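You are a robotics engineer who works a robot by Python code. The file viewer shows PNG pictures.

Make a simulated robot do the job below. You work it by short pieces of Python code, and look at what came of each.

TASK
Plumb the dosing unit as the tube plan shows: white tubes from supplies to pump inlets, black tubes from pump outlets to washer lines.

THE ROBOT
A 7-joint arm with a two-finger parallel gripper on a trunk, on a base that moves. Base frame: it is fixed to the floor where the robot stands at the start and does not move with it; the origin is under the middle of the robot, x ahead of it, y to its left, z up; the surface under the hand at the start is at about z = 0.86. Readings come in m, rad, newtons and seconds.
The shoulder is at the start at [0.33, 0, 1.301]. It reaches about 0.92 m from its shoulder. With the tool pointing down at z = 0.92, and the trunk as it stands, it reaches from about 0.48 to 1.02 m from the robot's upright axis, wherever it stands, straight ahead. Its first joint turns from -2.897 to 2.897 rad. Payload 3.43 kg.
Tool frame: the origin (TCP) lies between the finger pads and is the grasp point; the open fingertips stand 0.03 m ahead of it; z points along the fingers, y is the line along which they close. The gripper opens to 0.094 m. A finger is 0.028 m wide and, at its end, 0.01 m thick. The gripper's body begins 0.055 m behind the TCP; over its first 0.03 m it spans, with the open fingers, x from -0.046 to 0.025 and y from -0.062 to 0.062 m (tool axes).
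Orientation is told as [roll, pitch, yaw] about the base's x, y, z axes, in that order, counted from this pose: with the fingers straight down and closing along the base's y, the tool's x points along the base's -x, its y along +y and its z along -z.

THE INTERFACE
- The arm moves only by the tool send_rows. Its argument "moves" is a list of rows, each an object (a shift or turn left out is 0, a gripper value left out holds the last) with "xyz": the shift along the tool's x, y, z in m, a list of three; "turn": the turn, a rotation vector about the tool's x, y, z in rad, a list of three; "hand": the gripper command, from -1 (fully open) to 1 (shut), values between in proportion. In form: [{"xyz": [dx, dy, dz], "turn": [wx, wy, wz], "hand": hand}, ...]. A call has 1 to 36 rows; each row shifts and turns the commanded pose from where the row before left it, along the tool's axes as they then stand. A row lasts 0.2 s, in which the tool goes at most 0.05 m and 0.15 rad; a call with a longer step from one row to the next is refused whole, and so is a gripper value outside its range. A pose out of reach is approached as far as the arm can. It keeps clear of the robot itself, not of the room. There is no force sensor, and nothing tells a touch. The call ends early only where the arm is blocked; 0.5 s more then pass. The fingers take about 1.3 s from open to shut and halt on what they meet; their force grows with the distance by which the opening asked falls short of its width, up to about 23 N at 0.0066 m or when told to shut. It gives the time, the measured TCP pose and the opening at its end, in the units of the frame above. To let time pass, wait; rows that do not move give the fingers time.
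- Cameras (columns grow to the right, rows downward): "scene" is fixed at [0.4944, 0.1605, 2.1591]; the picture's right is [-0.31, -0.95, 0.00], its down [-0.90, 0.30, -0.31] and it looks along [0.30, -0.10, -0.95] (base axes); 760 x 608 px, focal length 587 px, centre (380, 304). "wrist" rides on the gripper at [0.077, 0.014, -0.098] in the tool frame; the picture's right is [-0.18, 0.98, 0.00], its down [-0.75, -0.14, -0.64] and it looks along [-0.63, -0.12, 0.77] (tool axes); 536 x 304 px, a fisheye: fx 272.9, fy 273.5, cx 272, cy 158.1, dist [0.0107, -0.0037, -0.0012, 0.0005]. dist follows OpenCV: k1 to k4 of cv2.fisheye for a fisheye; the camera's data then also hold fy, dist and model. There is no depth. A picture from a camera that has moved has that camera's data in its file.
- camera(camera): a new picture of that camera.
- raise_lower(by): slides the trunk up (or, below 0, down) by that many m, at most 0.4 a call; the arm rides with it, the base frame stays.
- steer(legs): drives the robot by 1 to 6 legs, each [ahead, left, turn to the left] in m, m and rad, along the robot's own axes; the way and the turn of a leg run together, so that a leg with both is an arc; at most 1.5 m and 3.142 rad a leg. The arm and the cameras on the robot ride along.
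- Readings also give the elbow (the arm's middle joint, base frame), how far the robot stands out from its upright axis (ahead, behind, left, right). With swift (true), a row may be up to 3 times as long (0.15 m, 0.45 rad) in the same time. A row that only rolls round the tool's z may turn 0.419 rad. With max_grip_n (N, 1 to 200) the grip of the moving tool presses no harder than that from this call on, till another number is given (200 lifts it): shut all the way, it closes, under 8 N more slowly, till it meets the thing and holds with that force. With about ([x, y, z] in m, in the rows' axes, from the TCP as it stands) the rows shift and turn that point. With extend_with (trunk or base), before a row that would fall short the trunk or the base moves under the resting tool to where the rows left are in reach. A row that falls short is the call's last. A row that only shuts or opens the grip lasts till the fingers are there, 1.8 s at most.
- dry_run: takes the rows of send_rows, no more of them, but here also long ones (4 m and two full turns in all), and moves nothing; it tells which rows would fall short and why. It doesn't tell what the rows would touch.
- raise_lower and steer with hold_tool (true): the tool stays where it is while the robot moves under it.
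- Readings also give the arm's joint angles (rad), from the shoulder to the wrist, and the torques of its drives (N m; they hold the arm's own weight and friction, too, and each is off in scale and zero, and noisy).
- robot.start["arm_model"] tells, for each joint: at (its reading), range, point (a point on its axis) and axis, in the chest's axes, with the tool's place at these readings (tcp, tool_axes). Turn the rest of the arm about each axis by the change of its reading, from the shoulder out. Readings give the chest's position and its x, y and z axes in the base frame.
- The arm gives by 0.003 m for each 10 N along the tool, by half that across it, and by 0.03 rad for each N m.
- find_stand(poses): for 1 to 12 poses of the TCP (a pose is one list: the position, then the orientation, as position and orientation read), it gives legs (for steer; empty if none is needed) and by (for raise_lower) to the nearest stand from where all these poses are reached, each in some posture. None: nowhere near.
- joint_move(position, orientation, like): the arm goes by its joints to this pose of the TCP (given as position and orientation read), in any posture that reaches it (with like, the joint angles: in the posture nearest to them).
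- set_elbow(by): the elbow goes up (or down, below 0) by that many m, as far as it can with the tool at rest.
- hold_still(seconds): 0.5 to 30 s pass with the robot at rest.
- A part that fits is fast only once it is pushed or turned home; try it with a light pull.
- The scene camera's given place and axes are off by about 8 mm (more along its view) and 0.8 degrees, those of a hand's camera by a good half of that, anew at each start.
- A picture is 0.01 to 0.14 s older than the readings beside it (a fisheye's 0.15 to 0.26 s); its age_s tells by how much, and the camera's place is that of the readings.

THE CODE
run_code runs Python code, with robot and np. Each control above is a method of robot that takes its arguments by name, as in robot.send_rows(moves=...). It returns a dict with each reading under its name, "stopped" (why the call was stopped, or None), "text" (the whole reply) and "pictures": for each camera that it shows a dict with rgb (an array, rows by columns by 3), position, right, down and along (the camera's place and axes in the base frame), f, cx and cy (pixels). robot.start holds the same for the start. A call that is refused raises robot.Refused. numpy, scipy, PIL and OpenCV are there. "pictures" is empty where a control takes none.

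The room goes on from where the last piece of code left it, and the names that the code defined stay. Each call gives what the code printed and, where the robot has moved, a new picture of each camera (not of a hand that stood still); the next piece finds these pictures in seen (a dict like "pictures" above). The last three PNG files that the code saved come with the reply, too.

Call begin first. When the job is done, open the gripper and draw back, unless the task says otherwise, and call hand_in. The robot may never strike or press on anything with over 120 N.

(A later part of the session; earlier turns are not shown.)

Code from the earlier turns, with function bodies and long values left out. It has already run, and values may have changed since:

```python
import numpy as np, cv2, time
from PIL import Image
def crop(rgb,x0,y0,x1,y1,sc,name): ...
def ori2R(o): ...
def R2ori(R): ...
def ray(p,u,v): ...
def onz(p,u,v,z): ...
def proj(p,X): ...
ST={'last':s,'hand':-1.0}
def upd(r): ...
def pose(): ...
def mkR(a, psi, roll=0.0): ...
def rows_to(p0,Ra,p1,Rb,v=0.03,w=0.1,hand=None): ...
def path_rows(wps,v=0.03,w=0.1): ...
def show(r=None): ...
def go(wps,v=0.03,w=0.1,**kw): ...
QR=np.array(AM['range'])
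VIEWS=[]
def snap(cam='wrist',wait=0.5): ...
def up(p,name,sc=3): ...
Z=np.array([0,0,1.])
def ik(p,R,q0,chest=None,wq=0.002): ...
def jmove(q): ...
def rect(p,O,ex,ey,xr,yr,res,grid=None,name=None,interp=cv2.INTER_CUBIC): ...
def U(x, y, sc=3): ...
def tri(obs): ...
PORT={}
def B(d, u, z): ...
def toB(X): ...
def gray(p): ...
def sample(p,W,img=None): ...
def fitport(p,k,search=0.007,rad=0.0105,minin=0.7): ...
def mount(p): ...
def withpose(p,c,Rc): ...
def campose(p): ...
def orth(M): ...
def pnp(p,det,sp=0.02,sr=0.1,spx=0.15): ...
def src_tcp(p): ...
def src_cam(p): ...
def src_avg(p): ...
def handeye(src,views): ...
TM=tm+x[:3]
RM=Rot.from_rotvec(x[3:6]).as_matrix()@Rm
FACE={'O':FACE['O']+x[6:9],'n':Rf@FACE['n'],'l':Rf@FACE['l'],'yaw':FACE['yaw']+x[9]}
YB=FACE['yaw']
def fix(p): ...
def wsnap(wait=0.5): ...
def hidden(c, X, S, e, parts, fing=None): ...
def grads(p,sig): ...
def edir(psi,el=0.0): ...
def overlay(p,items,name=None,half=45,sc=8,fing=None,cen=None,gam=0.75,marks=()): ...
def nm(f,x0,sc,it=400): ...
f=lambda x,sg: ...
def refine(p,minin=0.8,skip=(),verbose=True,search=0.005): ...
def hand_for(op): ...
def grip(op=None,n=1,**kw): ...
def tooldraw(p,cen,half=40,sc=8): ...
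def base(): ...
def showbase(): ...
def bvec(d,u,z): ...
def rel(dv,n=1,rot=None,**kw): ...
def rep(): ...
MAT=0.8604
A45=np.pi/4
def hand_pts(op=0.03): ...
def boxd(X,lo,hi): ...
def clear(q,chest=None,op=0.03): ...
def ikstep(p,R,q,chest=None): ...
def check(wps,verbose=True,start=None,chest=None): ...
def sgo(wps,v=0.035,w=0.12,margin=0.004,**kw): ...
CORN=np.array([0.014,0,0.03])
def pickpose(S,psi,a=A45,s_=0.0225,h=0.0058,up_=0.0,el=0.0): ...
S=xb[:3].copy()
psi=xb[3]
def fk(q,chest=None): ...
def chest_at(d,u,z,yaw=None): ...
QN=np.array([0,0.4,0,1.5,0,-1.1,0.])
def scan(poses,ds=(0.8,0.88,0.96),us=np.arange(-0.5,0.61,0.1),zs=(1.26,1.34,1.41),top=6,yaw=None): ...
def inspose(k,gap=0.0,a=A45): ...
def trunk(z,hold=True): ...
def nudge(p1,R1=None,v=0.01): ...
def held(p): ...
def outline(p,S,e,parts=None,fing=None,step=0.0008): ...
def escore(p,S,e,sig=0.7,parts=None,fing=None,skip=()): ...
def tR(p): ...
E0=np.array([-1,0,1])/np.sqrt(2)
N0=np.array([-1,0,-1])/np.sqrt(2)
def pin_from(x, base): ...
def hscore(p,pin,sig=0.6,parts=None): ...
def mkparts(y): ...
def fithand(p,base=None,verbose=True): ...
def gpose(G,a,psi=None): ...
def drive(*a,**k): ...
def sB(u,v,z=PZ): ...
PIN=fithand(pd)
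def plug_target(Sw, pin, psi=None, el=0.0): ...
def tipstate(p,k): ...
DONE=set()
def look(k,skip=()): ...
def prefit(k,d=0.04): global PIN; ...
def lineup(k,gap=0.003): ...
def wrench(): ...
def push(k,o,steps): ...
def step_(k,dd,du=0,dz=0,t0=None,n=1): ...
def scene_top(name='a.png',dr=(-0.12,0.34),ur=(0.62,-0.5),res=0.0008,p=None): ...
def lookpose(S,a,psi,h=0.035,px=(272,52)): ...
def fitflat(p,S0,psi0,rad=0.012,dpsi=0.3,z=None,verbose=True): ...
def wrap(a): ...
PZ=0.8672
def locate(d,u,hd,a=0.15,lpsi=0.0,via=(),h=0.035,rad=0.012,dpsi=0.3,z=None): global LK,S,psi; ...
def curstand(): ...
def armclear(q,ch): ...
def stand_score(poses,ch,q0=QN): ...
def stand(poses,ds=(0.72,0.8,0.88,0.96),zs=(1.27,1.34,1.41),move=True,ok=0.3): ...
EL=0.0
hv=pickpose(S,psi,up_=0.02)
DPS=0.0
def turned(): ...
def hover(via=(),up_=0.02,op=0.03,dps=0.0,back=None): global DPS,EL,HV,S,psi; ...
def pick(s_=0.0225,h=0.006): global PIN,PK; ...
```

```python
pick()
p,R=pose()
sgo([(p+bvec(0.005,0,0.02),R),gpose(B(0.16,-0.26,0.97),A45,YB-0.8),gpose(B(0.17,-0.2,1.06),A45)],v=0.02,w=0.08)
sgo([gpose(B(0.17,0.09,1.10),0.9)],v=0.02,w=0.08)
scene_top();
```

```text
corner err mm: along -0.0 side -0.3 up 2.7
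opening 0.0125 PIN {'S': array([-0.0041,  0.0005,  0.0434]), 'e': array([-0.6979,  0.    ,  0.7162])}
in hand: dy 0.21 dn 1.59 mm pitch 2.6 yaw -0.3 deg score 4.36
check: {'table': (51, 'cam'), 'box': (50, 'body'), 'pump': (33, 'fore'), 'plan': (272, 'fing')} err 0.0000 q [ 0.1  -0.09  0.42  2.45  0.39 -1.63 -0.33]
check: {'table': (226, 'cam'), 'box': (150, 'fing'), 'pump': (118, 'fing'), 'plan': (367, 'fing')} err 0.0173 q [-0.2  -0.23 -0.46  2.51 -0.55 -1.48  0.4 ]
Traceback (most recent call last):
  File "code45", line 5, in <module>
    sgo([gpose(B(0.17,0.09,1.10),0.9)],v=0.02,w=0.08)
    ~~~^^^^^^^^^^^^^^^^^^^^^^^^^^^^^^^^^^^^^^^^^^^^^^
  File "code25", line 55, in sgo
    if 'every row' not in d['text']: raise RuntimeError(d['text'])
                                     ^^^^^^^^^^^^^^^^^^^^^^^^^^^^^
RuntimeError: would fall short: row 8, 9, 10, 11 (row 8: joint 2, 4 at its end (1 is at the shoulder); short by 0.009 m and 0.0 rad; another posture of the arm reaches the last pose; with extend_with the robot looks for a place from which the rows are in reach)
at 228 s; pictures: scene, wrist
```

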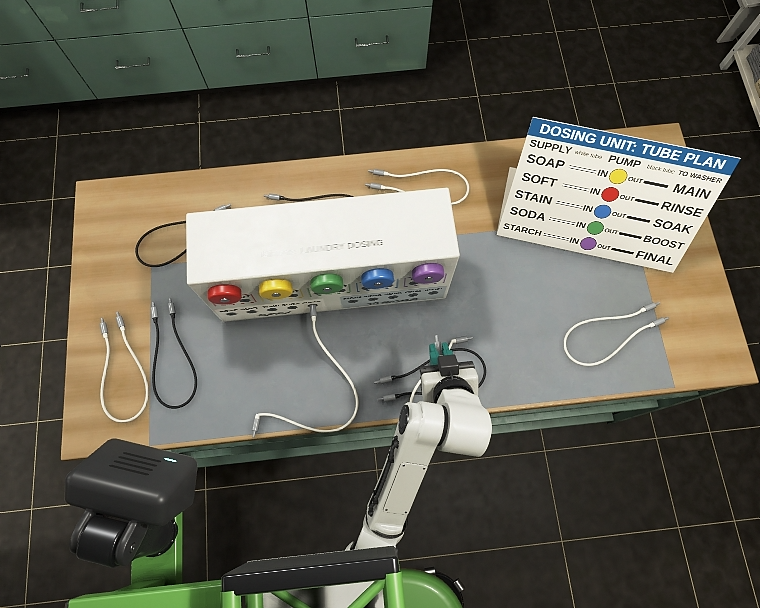

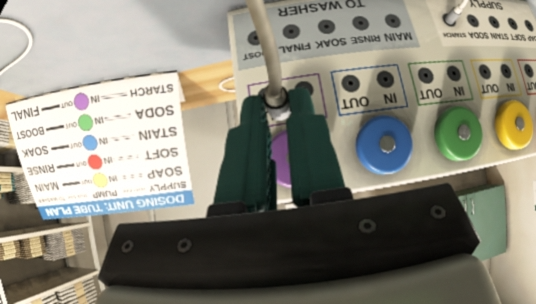

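```python
for p in VIEWS[HV['id']:PK['id']+1]:
    t,R=tR(p);print(p['id'],'corner z raw %.1f ref %.1f'%((p['tcp']+p['R']@CORN)[2]*1e3,(t+R@CORN)[2]*1e3),list(p.get('det',{})),(p.get('corr',np.zeros(6))*1e3).round(1))
def pinrel(pin):
    m=pin['S']-CORN;return 'shoulder ahead of corner %.1f, axis above corner %.1f mm, pitch %.1f'%(m@pin['e']*1e3,(m@N0-(m@pin['e'])*(pin['e']@N0))*1e3,np.degrees(pin['e']@N0))
print(pinrel(PIN))
p=wsnap();PIN=fithand(p);print(pinrel(PIN))
Image.fromarray(np.hstack([overlay(q_,[held(q_)],half=35,sc=6) for q_ in (PK,p)])).save('a.png')
```

```text
70 corner z raw 881.5 ref 881.1 ['BOOST'] [-0.3 -0.2 -0.5 -0.   0.2 -0.1]
71 corner z raw 864.5 ref 864.9 ['BOOST'] [-0.6 -0.4  0.3  0.  -0.2 -0.1]
72 corner z raw 863.8 ref 864.2 ['BOOST'] [-0.3 -0.2  0.4  0.  -0.2 -0.1]
73 corner z raw 863.8 ref 863.9 ['BOOST'] [-0.8 -0.5  0.   0.  -0.1 -0.2]
74 corner z raw 863.8 ref 863.8 [] [0. 0. 0. 0. 0. 0.]
shoulder ahead of corner 22.4, axis above corner 5.1 mm, pitch 1.8
in hand: dy -0.10 dn -0.23 mm pitch -1.6 yaw -0.6 deg score 4.10
shoulder ahead of corner 22.2, axis above corner 4.9 mm, pitch 0.2
at 228 s; pictures: scene, wrist, a.png
```

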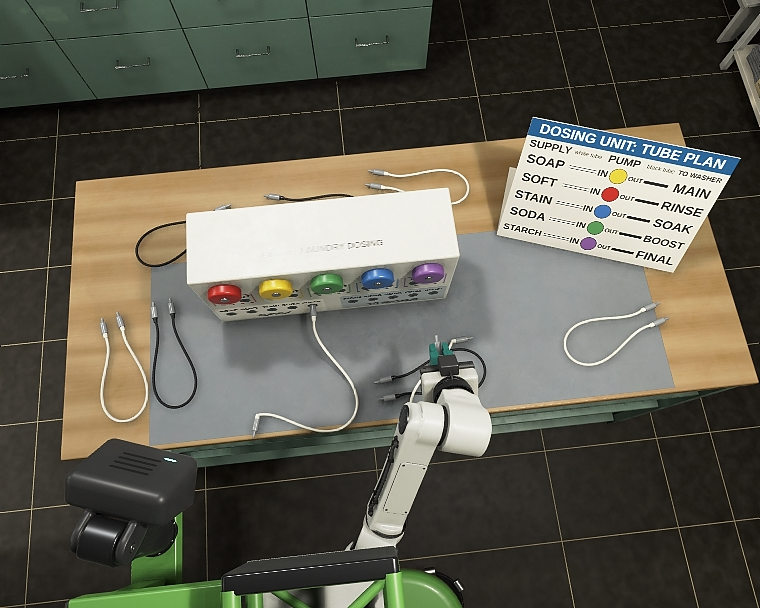

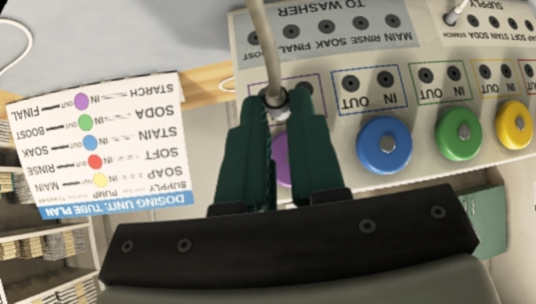

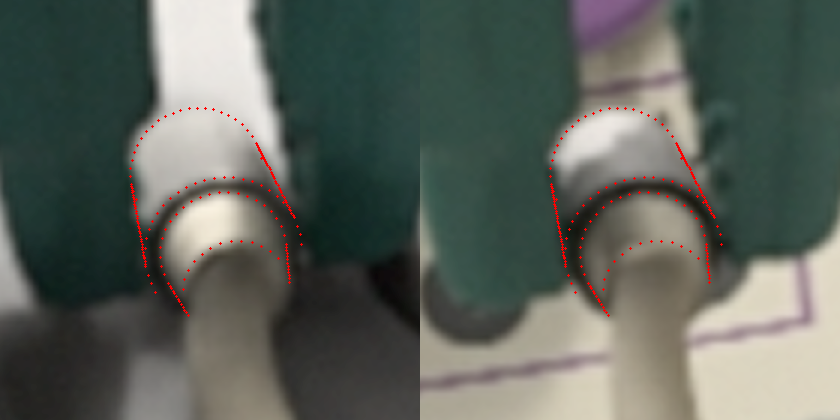

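```python
sgo([gpose(B(0.13,-0.15,1.05),0.75),gpose(B(0.13,0.12,1.04),0.75)],v=0.02,w=0.08)
sgo([gpose(B(0.13,0.17,0.99),0.75)],v=0.02,w=0.08)
scene_top();
```

```text
check: {'table': (209, 'cam'), 'box': (109, 'fing'), 'pump': (77, 'fing'), 'plan': (351, 'fing')} err 0.0000 q [-0.41 -0.1  -0.24  2.27 -0.44 -1.54  0.5 ]
check: {'table': (159, 'cam'), 'box': (109, 'fing'), 'pump': (78, 'fing'), 'plan': (575, 'body')} err 0.0000 q [-0.45 -0.1  -0.31  2.09 -0.52 -1.41  0.67]
at 234 s; pictures: scene, wrist, a.png
```

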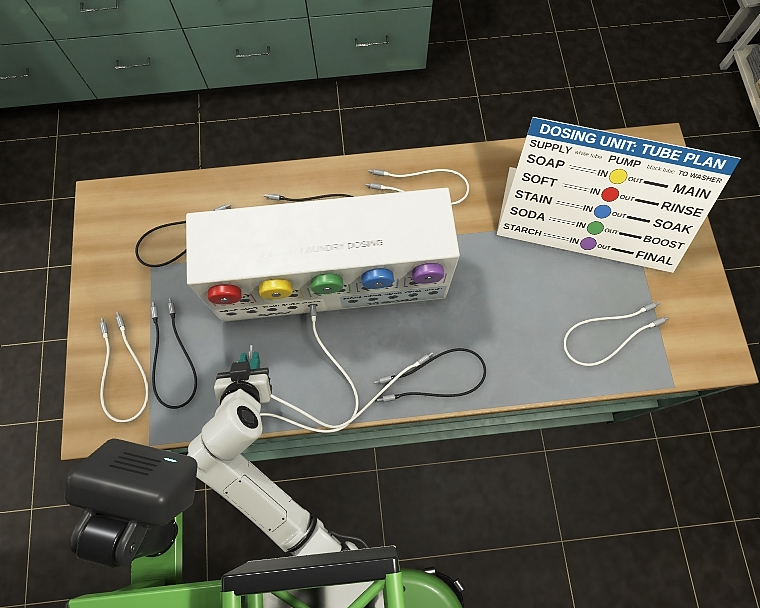

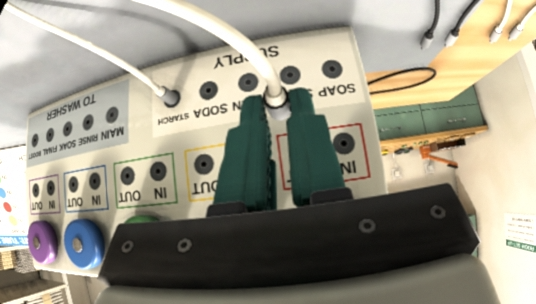

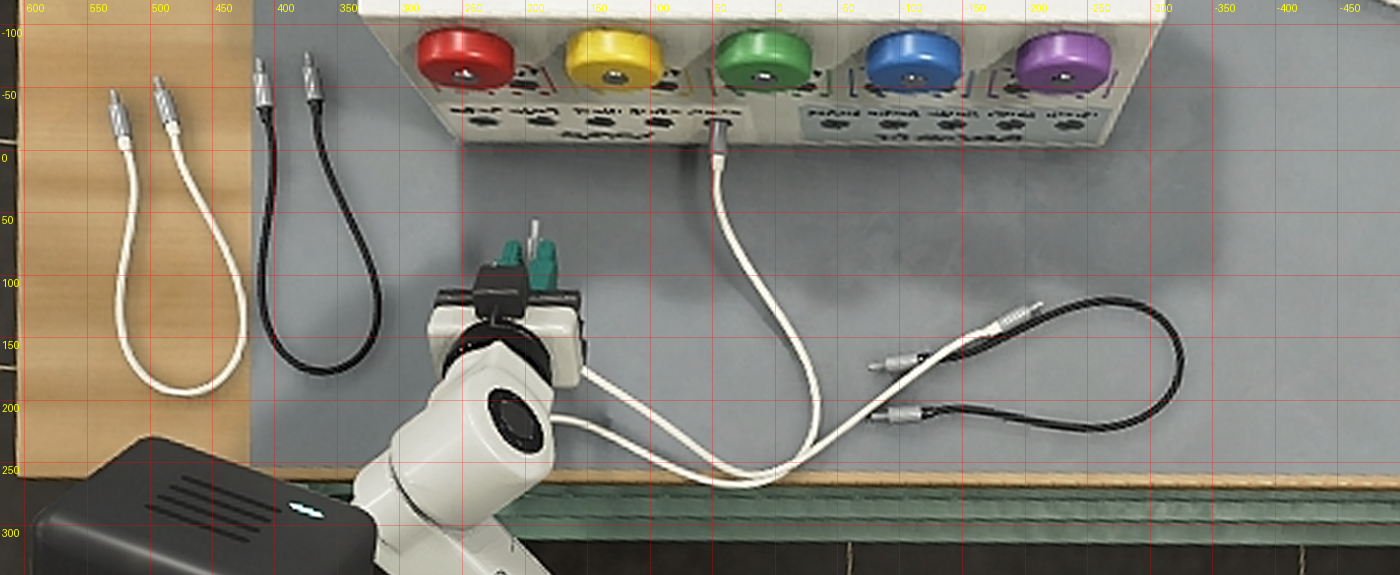

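```python
sgo([gpose(B(0.09,0.25,1.15),1.0),gpose(B(0.07,0.30,1.28),1.2),gpose(B(0.06,0.30,1.375),1.3)],v=0.015,w=0.08);upd(robot.hold_still(seconds=5))
s1=snap('scene',0)
sgo([gpose(B(0.06,0.30,1.32),1.25),gpose(B(0.06,0.22,1.26),1.2)],v=0.01,w=0.08)
scene_top();
```

```text
check: {'table': (173, 'cam'), 'box': (81, 'fing'), 'pump': (54, 'fing'), 'plan': (611, 'body')} err 0.0000 q [-0.63  0.7  -0.43  2.03 -0.78 -1.75  0.54]
check: {'table': (187, 'elbow'), 'box': (141, 'fing'), 'pump': (146, 'fing'), 'plan': (649, 'fing')} err 0.0000 q [-0.48  0.36 -0.42  2.2  -0.71 -1.61  0.54]
at 251 s; pictures: scene, wrist, a.png
```

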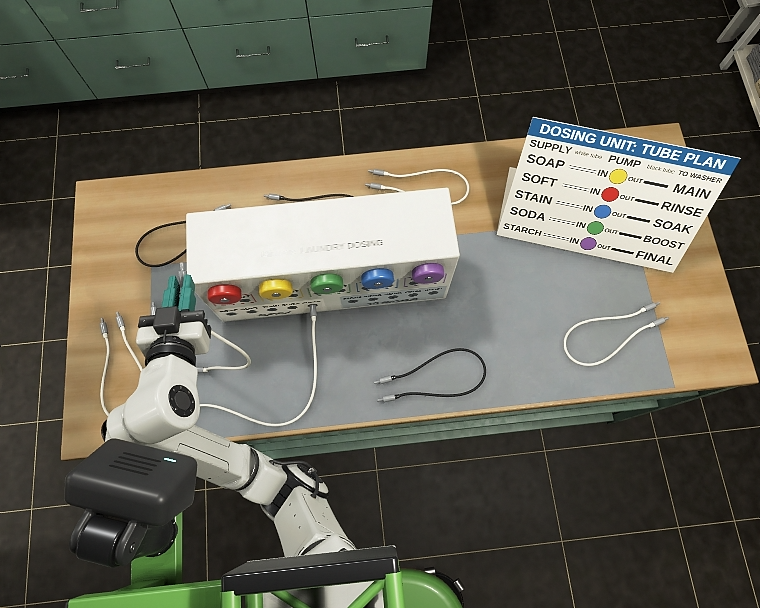

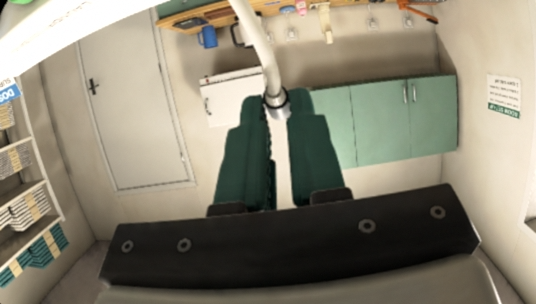

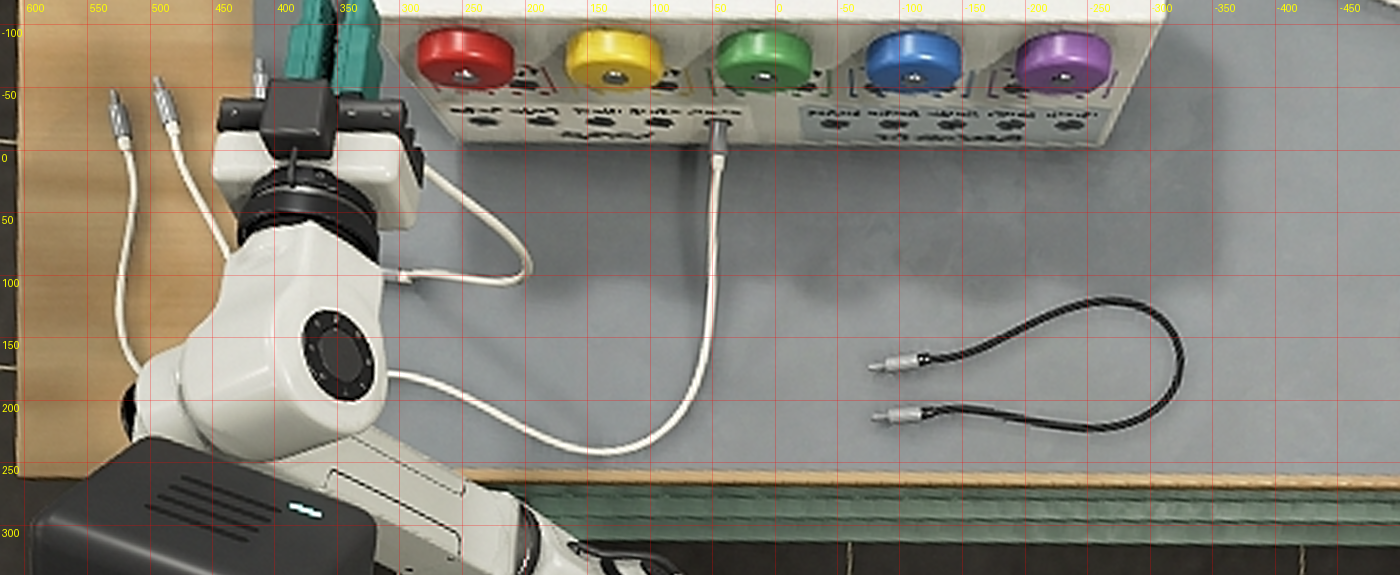

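```python
sgo([gpose(B(0.10,0.05,1.18),1.0),gpose(B(0.11,0.0,1.06),0.8),gpose(B(0.10,0.09,0.97),A45)],v=0.02,w=0.08)
pe=prefit('SODA');pf,o=lineup('SODA');print(pinrel(PIN))
Image.fromarray(np.hstack([overlay(p,[held(p)],half=35,sc=6,marks=[B(0,*PORT['SODA'])]) for p in (pe,pf)])).save('a.png')
```

```text
check: {'table': (133, 'cam'), 'box': (80, 'fing'), 'pump': (54, 'fing'), 'plan': (454, 'fing')} err 0.0000 q [-0.26 -0.16 -0.23  2.09 -0.39 -1.23  0.47]
check: {'table': (121, 'cam'), 'box': (41, 'fing'), 'pump': (50, 'motor'), 'plan': (500, 'body')} err 0.0000 q [-0.24 -0.08 -0.21  1.98 -0.34 -1.19  0.43]
in hand: dy 0.17 dn 0.08 mm pitch -0.0 yaw 1.0 deg score 3.60
check: {'table': (82, 'cam'), 'box': (26, 'fing'), 'pump': (40, 'motor'), 'plan': (493, 'body')} err 0.0000 q [-0.24 -0.06 -0.2   1.83 -0.36 -1.07  0.49]
  SODA tip gap 11.8 du -0.66 dz -0.01 mm; axis yaw 0.3 pitch 0.1 deg; finger gap 28.2
  SODA tip gap 2.5 du 0.05 dz 0.80 mm; axis yaw 0.3 pitch 0.1 deg; finger gap 18.9
  SODA tip gap 3.3 du 0.14 dz -0.13 mm; axis yaw 0.3 pitch 0.1 deg; finger gap 19.7
  ports used 10 corr [ 0.5 -0.3 -0.1 -0.3 -0.9 -0.5]
shoulder ahead of corner 22.2, axis above corner 5.0 mm, pitch 0.2
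at 263 s; pictures: scene, wrist, a.png
```

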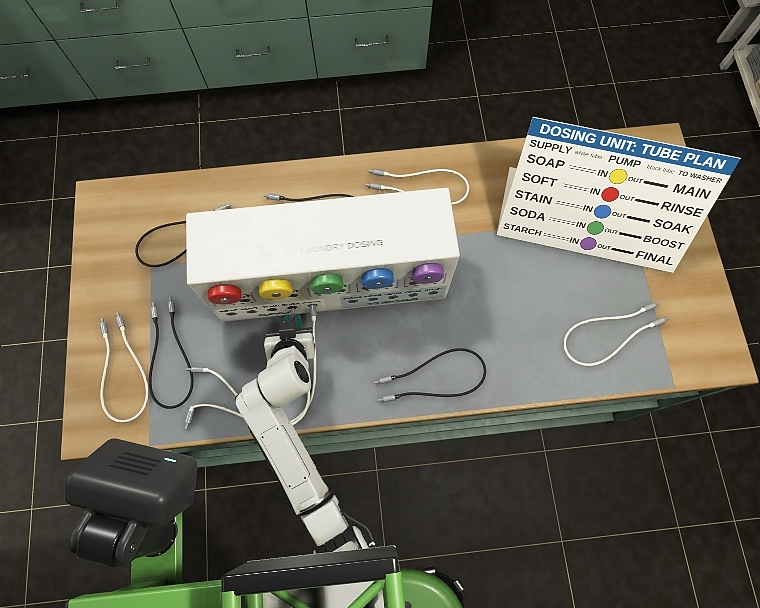

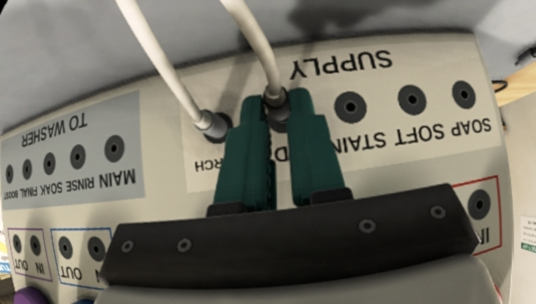

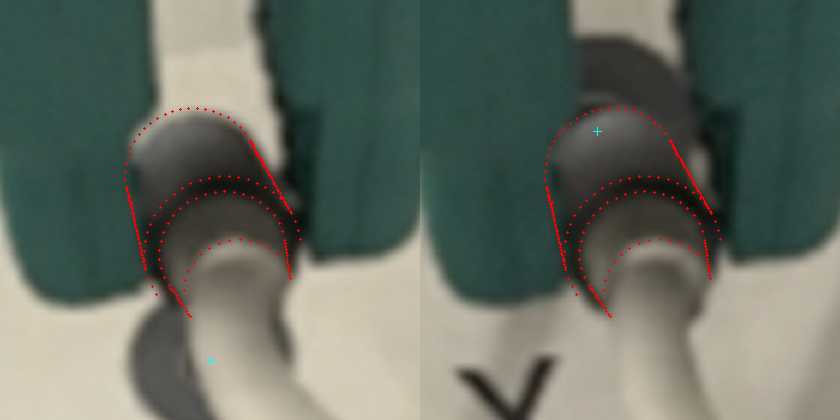

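```python
def qtip(p,k):
    S_,e_=held(p);T=toB(S_+0.014*e_);return np.array([T[0],T[1]-PORT[k][0],T[2]-PORT[k][1]])
def insert(k,o,maxlag=0.009):
    J,t0=wrench();cmd=o[0];cu=cz=0;o0=o.copy();hist=[];home=False;plast=None
    for i in range(22):
        st=cmd+0.0025 if i==0 else (0.0025 if cmd>-0.010 else 0.0015)
        du=dz=0
        if o[0]<-0.005: du=-0.4*(o[1]-0.0002);dz=-0.7*(o[2]-0.0002)
        rel(bvec(-st,du,dz),n=max(1,int(round(st/0.0025))));cmd-=st;cu+=du;cz+=dz
        p=look(k);prev=o;o=qtip(p,k);J,t=wrench();F=np.linalg.lstsq(J,t-t0,rcond=None)[0]@FACE['n'];lag=o[0]-cmd
        hist.append('%.1f/%.1f(%.0fN)'%(-cmd*1e3,-o[0]*1e3,F))
        if ST['last']['stopped']: print(ST['last']['stopped']);break
        if o[0]>-0.003 and lag>0.003: print('tip seems to be on the face');break
        if o[0]<-0.0115 and lag>0.006 and prev[0]-o[0]<0.0005: home=True;break
        if lag>maxlag or o[0]<-0.0165: break
    print(k,'cmd/real:',' '.join(hist),'| du %.1f dz %.1f'%(o[1]*1e3,o[2]*1e3),'HOME' if home else 'NOT HOME')
    fithand(p)
    g=o[0];J,t1=wrench()
    rel(bvec(g-cmd,-cu,-cz),n=3)
    if not home: return False,p
    p1=look(k);J,t1=wrench();rel(bvec(0.002,0,0));p2=look(k);J,t2=wrench()
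    o1,o2=qtip(p1,k),qtip(p2,k);print('unloaded depth %.1f, pulled depth %.1f, pull %.0f N'%(-o1[0]*1e3,-o2[0]*1e3,-np.linalg.lstsq(J,t2-t1,rcond=None)[0]@FACE['n']))
    rel(bvec(-0.002,0,0))
    return (o2[0]-g)<0.0009,p
def release(k,op=0.024,upper=None):
    grip(op);DONE.add(k);p,R=pose()
    go([(p+bvec(0.012,0,0.012),R),(p+bvec(0.05,0,0.05),R)],v=0.008)
    p=refine(wsnap(),skip=DONE,verbose=False);S_=B(0,*PORT[k]);fing=(*tR(p),p['open'])
    x,fv=nm(lambda x:-escore(p,S_+bvec(x[0],0,0),edir(YB+x[1],x[2]),0.6,fing=fing,skip=('tipL','tipR','tip0','tip1')),[0,0,0],[.001,.01,.01],it=150)
    print('seated: shoulder %.1f mm from the face, score %.2f'%(x[0]*1e3,-fv))
    return overlay(p,[(S_,FACE['n'])],half=35,sc=6,name='a.png')
ok,p=insert('SODA',o)
if ok: release('SODA')
```

```text
SODA cmd/real: 2.5/1.5(4N) 5.0/3.8(5N) 7.5/5.5(9N) 10.0/6.5(13N) 11.5/7.0(14N) 13.0/8.8(17N) 14.5/10.3(17N) 16.0/11.8(17N) 17.5/12.7(18N) 19.0/14.5(18N) 20.5/15.8(18N) 22.0/16.4(20N) 23.5/16.5(25N) | du 0.1 dz 0.0 HOME
in hand: dy -0.90 dn -2.77 mm pitch 12.4 yaw 0.1 deg score 2.51
unloaded depth 16.5, pulled depth 16.5, pull 7 N
seated: shoulder 3.0 mm from the face, score 3.64
at 283 s; pictures: scene, wrist, a.png
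```

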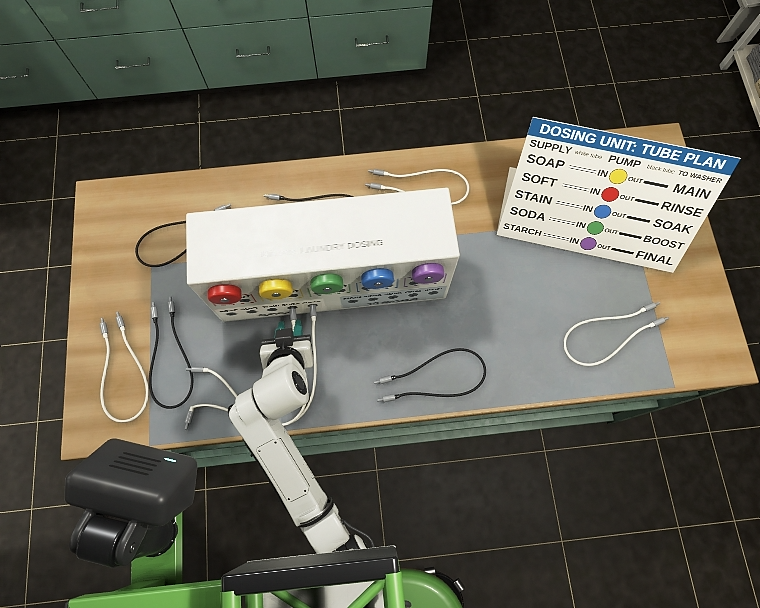

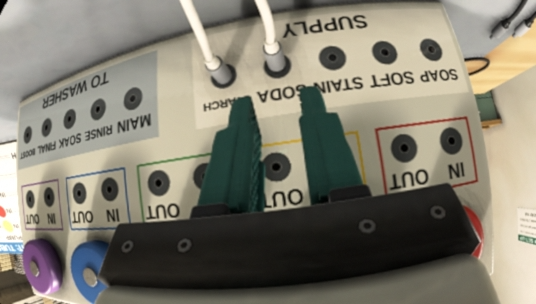

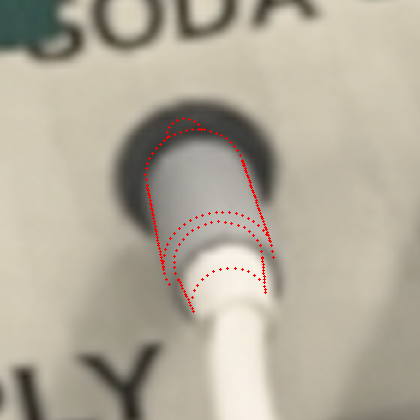

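```python
NOTIP=('tipL','tipR','tip0','tip1')
def seatfit(p,k,verbose=True):
    S_=B(0,*PORT[k]);fing=(*tR(p),p['open'])
    f=lambda x:-escore(p,S_+bvec(x[0],0,0),edir(YB+x[1],x[2]),0.6,fing=fing,skip=NOTIP)+(x[1]/0.1)**2+(x[2]/0.06)**2
    g=np.arange(-0.001,0.0131,0.0005);x0=g[np.argmin([f([a,0,0]) for a in g])]
    x,fv=nm(f,[x0,0,0],[.0005,.01,.01],it=120)
    if verbose: print(k,'shoulder %.1f mm from the face, yaw %.1f pitch %.1f score %.2f'%(x[0]*1e3,np.degrees(x[1]),np.degrees(x[2]),-fv))
    return x[0]
p=VIEWS[-1];gap=seatfit(p,'SODA');seatfit(p,'STARCH')
def regrip(k,gap,s_,h,op=0.024,a=A45):
    global PIN
    Sw=B(gap,*PORT[k]);pp,Rp=pickpose(Sw,YB,a=a,s_=s_,h=h);pp=pp-0.0005*FACE['l']
    if abs(ST['last']['opening']-op)>0.003: grip(op)
    sgo([(pp+bvec(0.012,0,0.022),Rp),(pp,Rp)],v=0.012,margin=0.0)
    for _ in range(2):
        p=look(k);t,R=tR(p);err=t+R@CORN-(pp+Rp@CORN)
        if np.linalg.norm(err)<0.0006: break
        rel(-err)
    p=look(k);t,R=tR(p);PIN={'S':R.T@(Sw-t),'e':R.T@FACE['n']}
    grip(None,n=2);p=look(k);print('opening',p['open'],pinrel(PIN));return p
p0=regrip('SODA',gap,0.023,0.012)
o=tipstate(p0,'SODA');J,t0=wrench();cmd=o[0];cz=0
for i in range(9):
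    st=0.002 if i<2 else 0.0012;dz=-0.7*o[2];rel(bvec(-st,0,dz));cmd-=st;cz+=dz
    p=look('SODA');o=qtip(p,'SODA');J,t=wrench();F=np.linalg.lstsq(J,t-t0,rcond=None)[0]
    print('cmd %.1f real %.1f dz %.1f F %.1f up %.1f'%(-cmd*1e3,-o[0]*1e3,o[2]*1e3,F@FACE['n'],F[2]))
    if o[0]-cmd>0.0085 or o[0]<-0.015: break
Image.fromarray(np.hstack([overlay(q_,[held(q_)],half=35,sc=6) for q_ in (p0,p)])).save('a.png')
```

```text
SODA shoulder 5.2 mm from the face, yaw 0.6 pitch 0.6 score 3.45
STARCH shoulder -0.9 mm from the face, yaw 0.1 pitch 0.1 score 3.42
check: {'table': (74, 'cam'), 'box': (8, 'fing'), 'pump': (30, 'motor'), 'plan': (485, 'body')} err 0.0000 q [-0.23 -0.02 -0.2   1.77 -0.35 -1.04  0.49]
opening 0.0127 shoulder ahead of corner 23.0, axis above corner 11.2 mm, pitch 0.1
  SODA tip gap -8.9 du -0.07 dz -0.37 mm; axis yaw 0.0 pitch -0.0 deg; finger gap 8.2
cmd 10.9 real 8.9 dz -0.4 F 5.6 up -1.4
cmd 12.9 real 9.0 dz -0.4 F 12.0 up -0.6
cmd 14.1 real 9.0 dz -0.4 F 14.9 up 0.1
cmd 15.3 real 11.5 dz -0.4 F 13.5 up 0.4
cmd 16.5 real 12.0 dz -0.4 F 13.5 up 0.4
cmd 17.7 real 12.8 dz -0.4 F 15.2 up -0.0
cmd 18.9 real 12.9 dz -0.4 F 20.0 up -1.0
cmd 20.1 real 12.9 dz -0.4 F 20.6 up -1.3
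cmd 21.3 real 12.9 dz -0.4 F 22.3 up -1.4
at 297 s; pictures: scene, wrist, a.png
```

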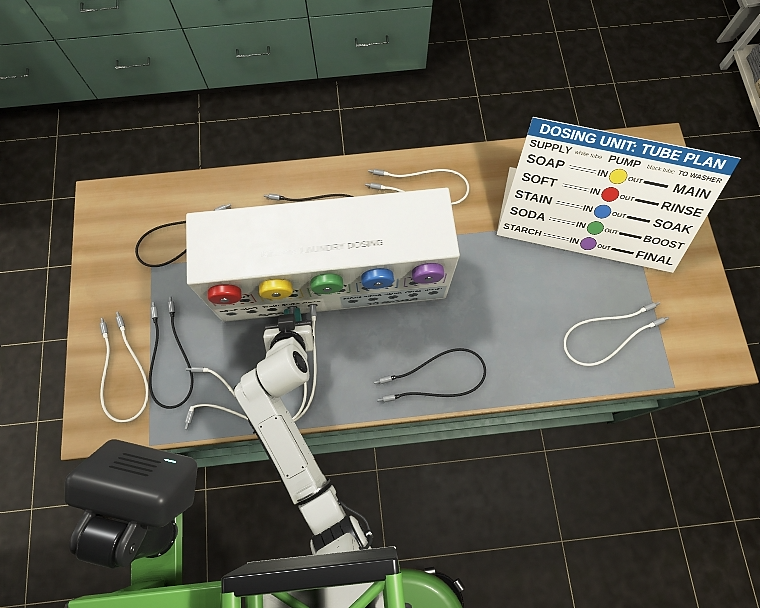

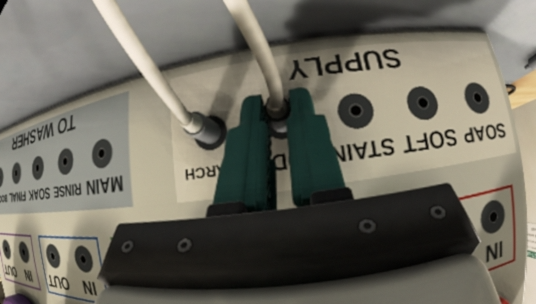

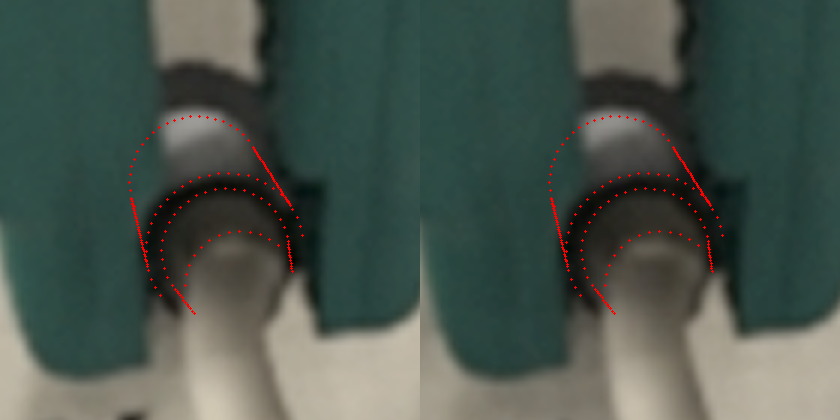

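```python
def unload_pull(k,back,cu,cz):
    rel(bvec(back,-cu,-cz),n=3)
    p1=look(k);J,t1=wrench();rel(bvec(0.002,0,0));p2=look(k);J,t2=wrench()
    o1,o2=qtip(p1,k),qtip(p2,k);print('unloaded depth %.1f, pulled depth %.1f, pull %.0f N'%(-o1[0]*1e3,-o2[0]*1e3,-np.linalg.lstsq(J,t2-t1,rcond=None)[0]@FACE['n']))
    rel(bvec(-0.002,0,0));return o2[0]-o1[0]
def release(k,op=0.024):
    grip(op);DONE.add(k);p,R=pose()
    go([(p+bvec(0.012,0,0.014),R),(p+bvec(0.045,0,0.05),R)],v=0.008)
    p=refine(wsnap(),skip=DONE,verbose=False);g=seatfit(p,k)
    overlay(p,[(B(0,*PORT[k]),FACE['n'])],half=35,sc=6,name='a.png');return g
unload_pull('SODA',o[0]-cmd,0,cz);release('SODA');seatfit(VIEWS[-1],'STARCH')
sgo([gpose(B(0.10,0.0,1.03),A45),gpose(B(0.12,-0.2,1.0),0.5)])
scene_top('b.png');
```

```text
unloaded depth 12.9, pulled depth 12.8, pull 6 N
SODA shoulder 0.7 mm from the face, yaw -0.4 pitch 0.5 score 3.76
STARCH shoulder -0.4 mm from the face, yaw 0.3 pitch 0.2 score 3.50
check: {'table': (140, 'cam'), 'box': (55, 'fing'), 'pump': (42, 'fing'), 'plan': (310, 'fing')} err 0.0000 q [ 0.15  0.12  0.25  2.12  0.17 -1.77 -0.34]
at 306 s; pictures: scene, wrist, a.png, b.png
```

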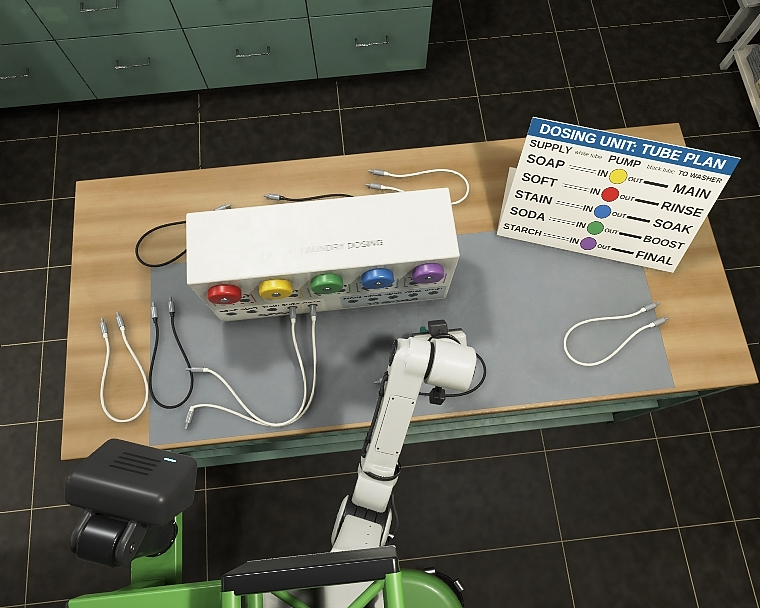

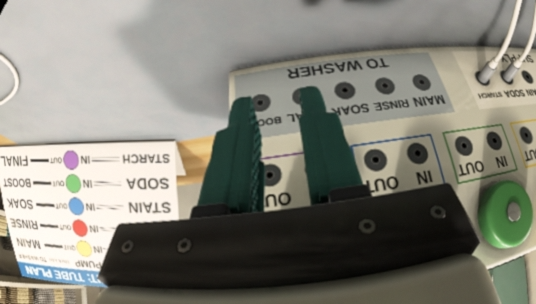

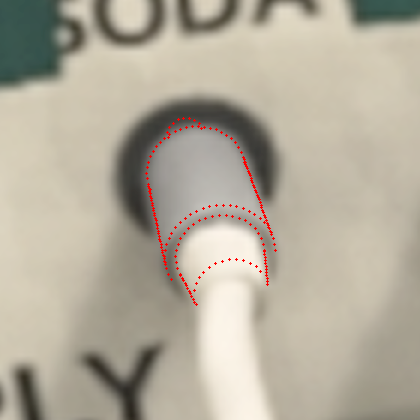

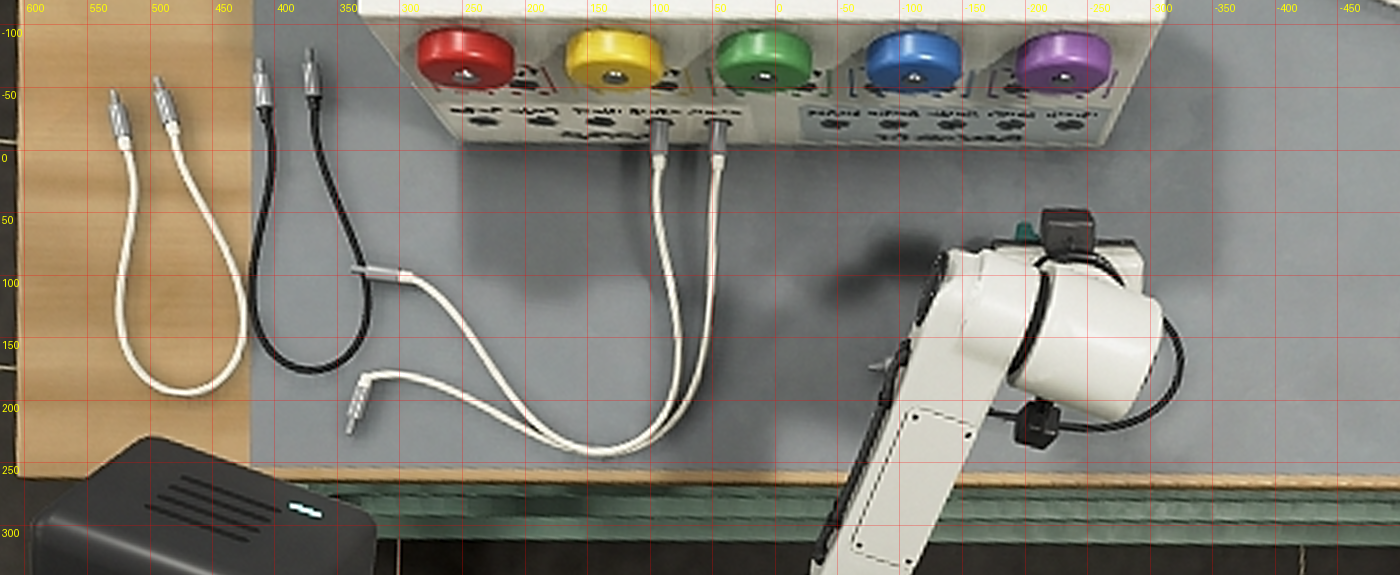

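```python
def insert(k,o,maxlag=0.0085):
    J,t0=wrench();cmd=o[0];cu=cz=0;hist=[];state='?'
    for i in range(22):
        st=cmd+0.0025 if i==0 else (0.0025 if cmd>-0.010 else 0.0015)
        du=dz=0
        if o[0]<-0.005: du=-0.4*(o[1]-0.0002);dz=-0.7*(o[2]-0.0002)
        rel(bvec(-st,du,dz),n=max(1,int(round(st/0.0025))));cmd-=st;cu+=du;cz+=dz
        p=look(k);prev=o;o=qtip(p,k);J,t=wrench();F=np.linalg.lstsq(J,t-t0,rcond=None)[0]@FACE['n'];lag=o[0]-cmd
        t_,R_=tR(p);fin=toB(t_+R_@np.array([-0.014,0,0.03]))[0]
        hist.append('%.1f/%.1f(%.0fN)'%(-cmd*1e3,-o[0]*1e3,F))
        if ST['last']['stopped']: print(ST['last']['stopped']);break
        if o[0]>-0.003 and lag>0.003: state='on the face?';break
        if fin<0.0006 or o[0]<-0.0155: state='finger near face';break
        if o[0]<-0.0115 and lag>0.0062 and prev[0]-o[0]<0.0004: state='bottomed';break
        if lag>maxlag: state='stiff';break
    print(k,'cmd/real:',' '.join(hist),'| du %.1f dz %.1f finger gap %.1f'%(o[1]*1e3,o[2]*1e3,fin*1e3),state)
    if state=='on the face?': rel(bvec(0.004-cmd,-cu,-cz),n=3);return state
    unload_pull(k,o[0]-cmd,cu,cz);return state
def pushhome(k,gap):
    p0=regrip(k,max(gap,0),0.0245,0.012);o=qtip(p0,k);d0=o[0];J,t0=wrench();cmd=o[0];cz=0;z0=o[2];hist=[]
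    for i in range(12):
        st=0.002 if i<2 else 0.0013;dz=-0.7*(o[2]-z0);rel(bvec(-st,0,dz));cmd-=st;cz+=dz
        p=look(k);o=qtip(p,k);J,t=wrench();F=np.linalg.lstsq(J,t-t0,rcond=None)[0]@FACE['n']
        t_,R_=tR(p);fin=toB(t_+R_@np.array([-0.014,0,0.03]))[0]
        hist.append('%.1f/%.1f(%.0fN)'%(-cmd*1e3,-o[0]*1e3,F))
        if o[0]-cmd>0.0075 or fin<0.001: break
    print(k,'push home:',' '.join(hist),'| went %.1f mm, finger gap %.1f'%((d0-o[0])*1e3,fin*1e3))
    unload_pull(k,o[0]-cmd,0,cz);return release(k)
stand([lookpose(B(0.21,-0.1,PZ),0.15,YB+0.6),pickpose(B(0.21,-0.091,PZ),YB+1.55,up_=0.03),pickpose(B(0.21,-0.091,PZ),YB+1.55)])
locate(0.2107,-0.091,88,a=0.15,lpsi=35);
```

```text
stand -> d 0.87 u -0.60 z 1.41 margin 0.30 clear 0.112
base [-0.0587 -0.2219 -0.199 ] in B [ 0.8715 -0.5537] rel yaw 0.001 chest [ 0.5371 -0.5556  1.4097] out [0.769, 0.45, 0.441, 0.321] stopped in leg 1: the robot was blocked (the scanner: something stands in the base's way); the commanded pose is now the measured one
Traceback (most recent call last):
  File "code53", line 30, in <module>
    stand([lookpose(B(0.21,-0.1,PZ),0.15,YB+0.6),pickpose(B(0.21,-0.091,PZ),YB+1.55,up_=0.03),pickpose(B(0.21,-0.091,PZ),YB+1.55)])
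    ~~~~~^^^^^^^^^^^^^^^^^^^^^^^^^^^^^^^^^^^^^^^^^^^^^^^^^^^^^^^^^^^^^^^^^^^^^^^^^^^^^^^^^^^^^^^^^^^^^^^^^^^^^^^^^^^^^^^^^^^^^^^^^^
  File "code42", line 32, in stand
    else: drive(d,u);trunk(z)
          ~~~~~^^^^^
  File "code33", line 5, in drive
    if ST['last']['stopped']: raise RuntimeError(ST['last']['stopped'])
                              ^^^^^^^^^^^^^^^^^^^^^^^^^^^^^^^^^^^^^^^^^
RuntimeError: stopped in leg 1: the robot was blocked (the scanner: something stands in the base's way); the commanded pose is now the measured one
at 321 s; pictures: scene, wrist
```

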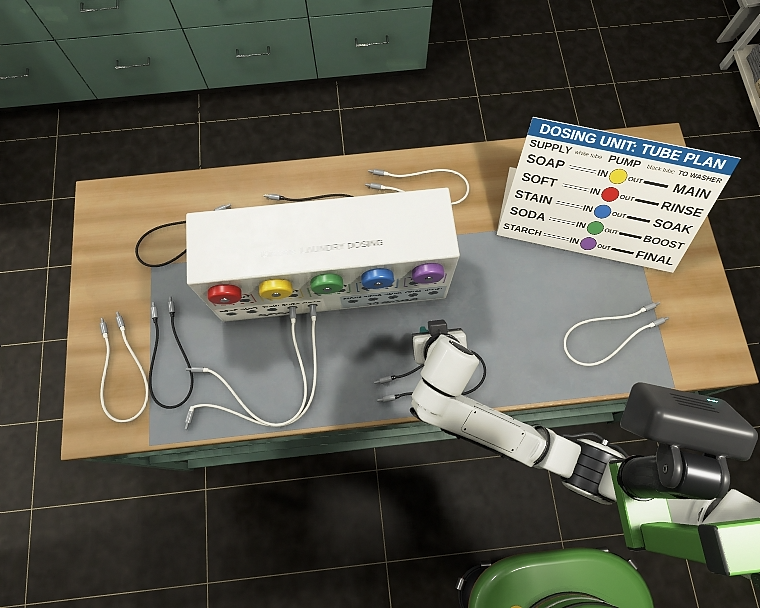

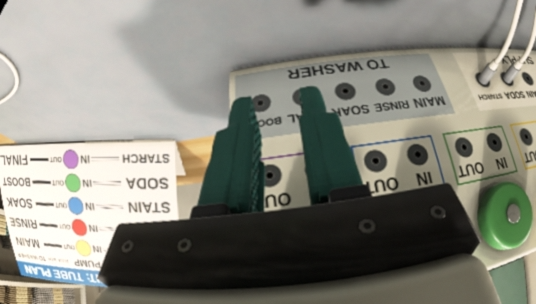

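```python
def stand(poses,ds=(0.64,0.72,0.8,0.87,0.94,1.0),zs=(1.27,1.34,1.41),move=True,ok=0.25,force=False):
    d0,u0,z0=curstand();poses=[pose()]+list(poses)
    w,cl,_=stand_score(poses[1:],None,ST['last']['joint angles'])
    if w>ok and cl>0.012 and not force: print('stand ok %.2f %.3f'%(w,cl));return
    res=[]
    for d in ds:
        for u in np.arange(-0.9,0.91,0.1):
            if abs(u-toB(poses[-1][0])[1])>0.65 or B(d,u,0)[0]<-0.035: continue
            for z in zs:
                ch=chest_at(d,u,z);w0,cl0,Qs=stand_score(poses[:1],ch)
                if w0<0.05: continue
                w,cl,_=stand_score(poses[1:],ch,Qs[0])
                if w>0: res.append((min(w,0.5)+min(cl,cl0,0.03)*10-0.1*np.hypot(d-d0,u-u0)-0.1*abs(z-z0),w,cl,d,u,z))
    if not res: raise RuntimeError('no stand')
    res.sort(reverse=True);_,w,cl,d,u,z=res[0];print('stand -> d %.2f u %.2f z %.2f margin %.2f clear %.3f'%(d,u,z,w,cl))
    if move:
        if z<z0: trunk(z);drive(d,u)
        else: drive(d,u);trunk(z)
drive(0.83,-0.54)
locate(0.2107,-0.091,88,a=0.3,lpsi=35);
hover()
```

```text
base [-0.015  -0.2187 -0.202 ] in B [ 0.8294 -0.5418] rel yaw -0.002 chest [ 0.4972 -0.5425  1.4086] out [0.727, 0.45, 0.428, 0.325] None
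check: {'table': (85, 'fing'), 'box': (106, 'fing'), 'pump': (87, 'motor'), 'plan': (327, 'fing')} err 0.0000 q [-0.74  0.31 -0.55  1.56 -0.02 -1.59  0.67]
plug at [214.4 -88.7 867.2] heading rel 93.4 deg score 3.40
check: {'table': (50, 'cam'), 'box': (144, 'body'), 'pump': (119, 'body'), 'plan': (332, 'wrist')} err 0.0000 q [-0.45  0.07 -0.47  1.76  0.54 -1.22 -0.73]
joint fit: shift [0.6 0.  0.5] z 867.5 dpsi 0.8 el 0.5 lat 0.8 score 7.05
at 328 s; pictures: scene, wrist, a.png
```

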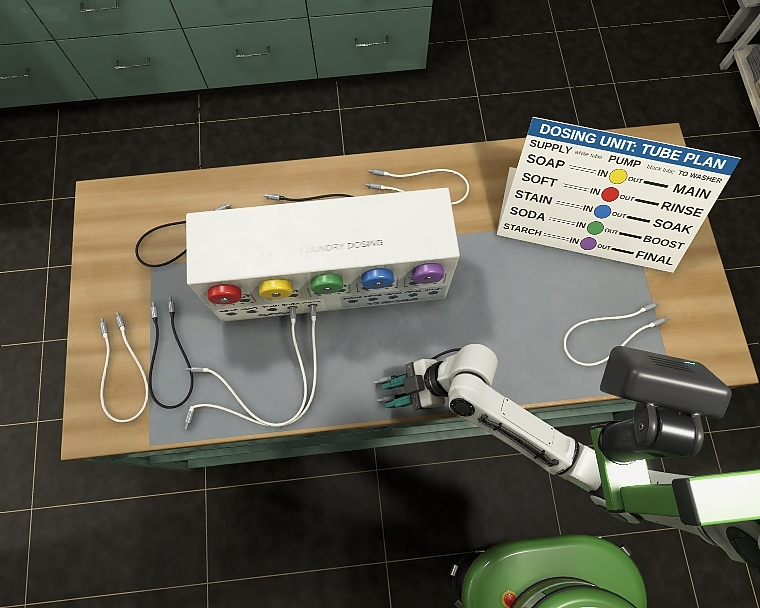

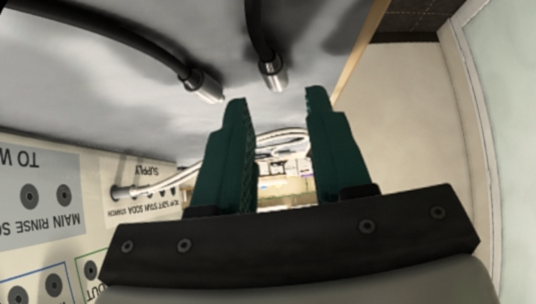

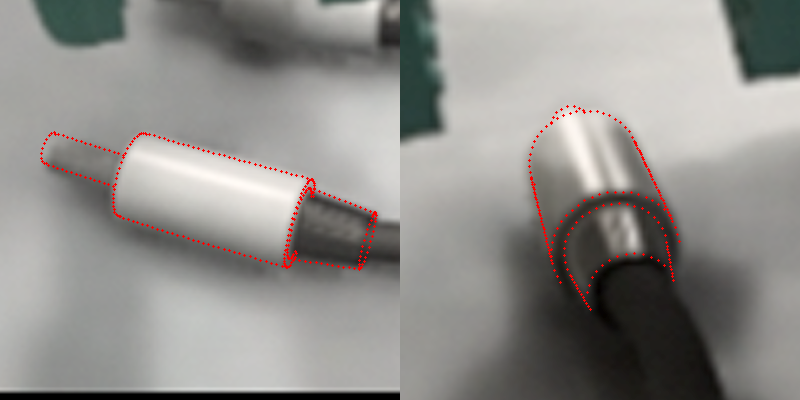

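```python
MAT=0.8600
pick(h=0.0068);print(pinrel(PIN))
p,R=pose()
sgo([(p+bvec(0,0,0.02),R),gpose(B(0.17,-0.17,0.95),A45,YB+0.8),gpose(B(0.13,-0.22,1.02),A45)],v=0.02,w=0.08)
p=wsnap();PIN=fithand(p);print(pinrel(PIN));overlay(p,[held(p)],half=35,sc=6,name='a.png');
```

```text
corner err mm: along -0.2 side 0.0 up 0.6
opening 0.0124 PIN {'S': array([-0.0065,  0.0005,  0.0416]), 'e': array([-0.7091,  0.    ,  0.7051])}
in hand: dy -0.06 dn 0.42 mm pitch -0.1 yaw -0.7 deg score 3.24
shoulder ahead of corner 22.7, axis above corner 6.6 mm, pitch 0.0
check: {'table': (51, 'cam'), 'box': (110, 'fing'), 'pump': (78, 'fing'), 'plan': (310, 'fing')} err 0.0000 q [-0.57  0.14 -0.61  1.89 -0.64 -1.64  1.02]
in hand: dy 0.10 dn -0.24 mm pitch 7.3 yaw 0.5 deg score 2.85
shoulder ahead of corner 23.5, axis above corner 5.9 mm, pitch 7.3
at 338 s; pictures: scene, wrist, a.png
```

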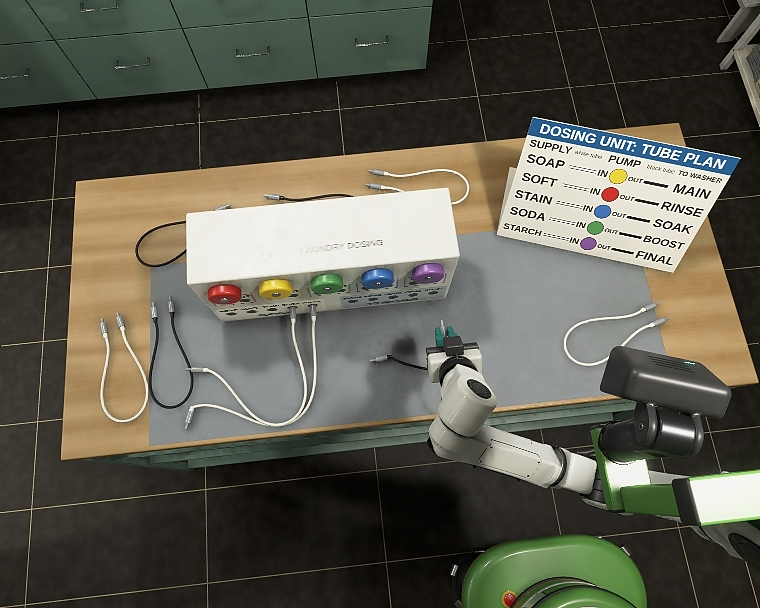

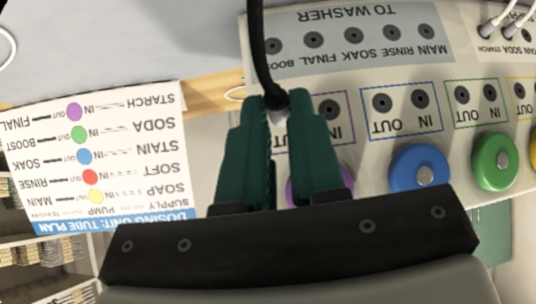

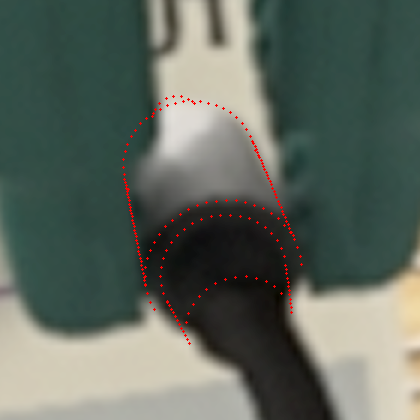

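```python
pA=VIEWS[-1]
sgo([gpose(B(0.07,-0.2,0.965),A45)],v=0.02);pB=wsnap()
def raw(p,half=28,sc=7,gam=0.6):
    return overlay(withpose(p,TM,RM),[],cen=proj(withpose(p,TM,RM),CORN+0.008*E0+0.006*N0)[0],half=half,sc=sc,gam=gam)
Image.fromarray(np.hstack([raw(p) for p in (PK,pA,pB)])).save('a.png')
print(pinrel(fithand(pB)))
```

```text
check: {'table': (128, 'cam'), 'box': (50, 'fing'), 'pump': (56, 'fing2'), 'plan': (274, 'fing')} err 0.0000 q [-0.53  0.22 -0.59  1.62 -0.58 -1.44  1.1 ]
in hand: dy -0.35 dn 2.77 mm pitch 14.2 yaw -1.2 deg score 2.89
shoulder ahead of corner 25.8, axis above corner 7.1 mm, pitch 20.2
at 340 s; pictures: scene, wrist, a.png
```

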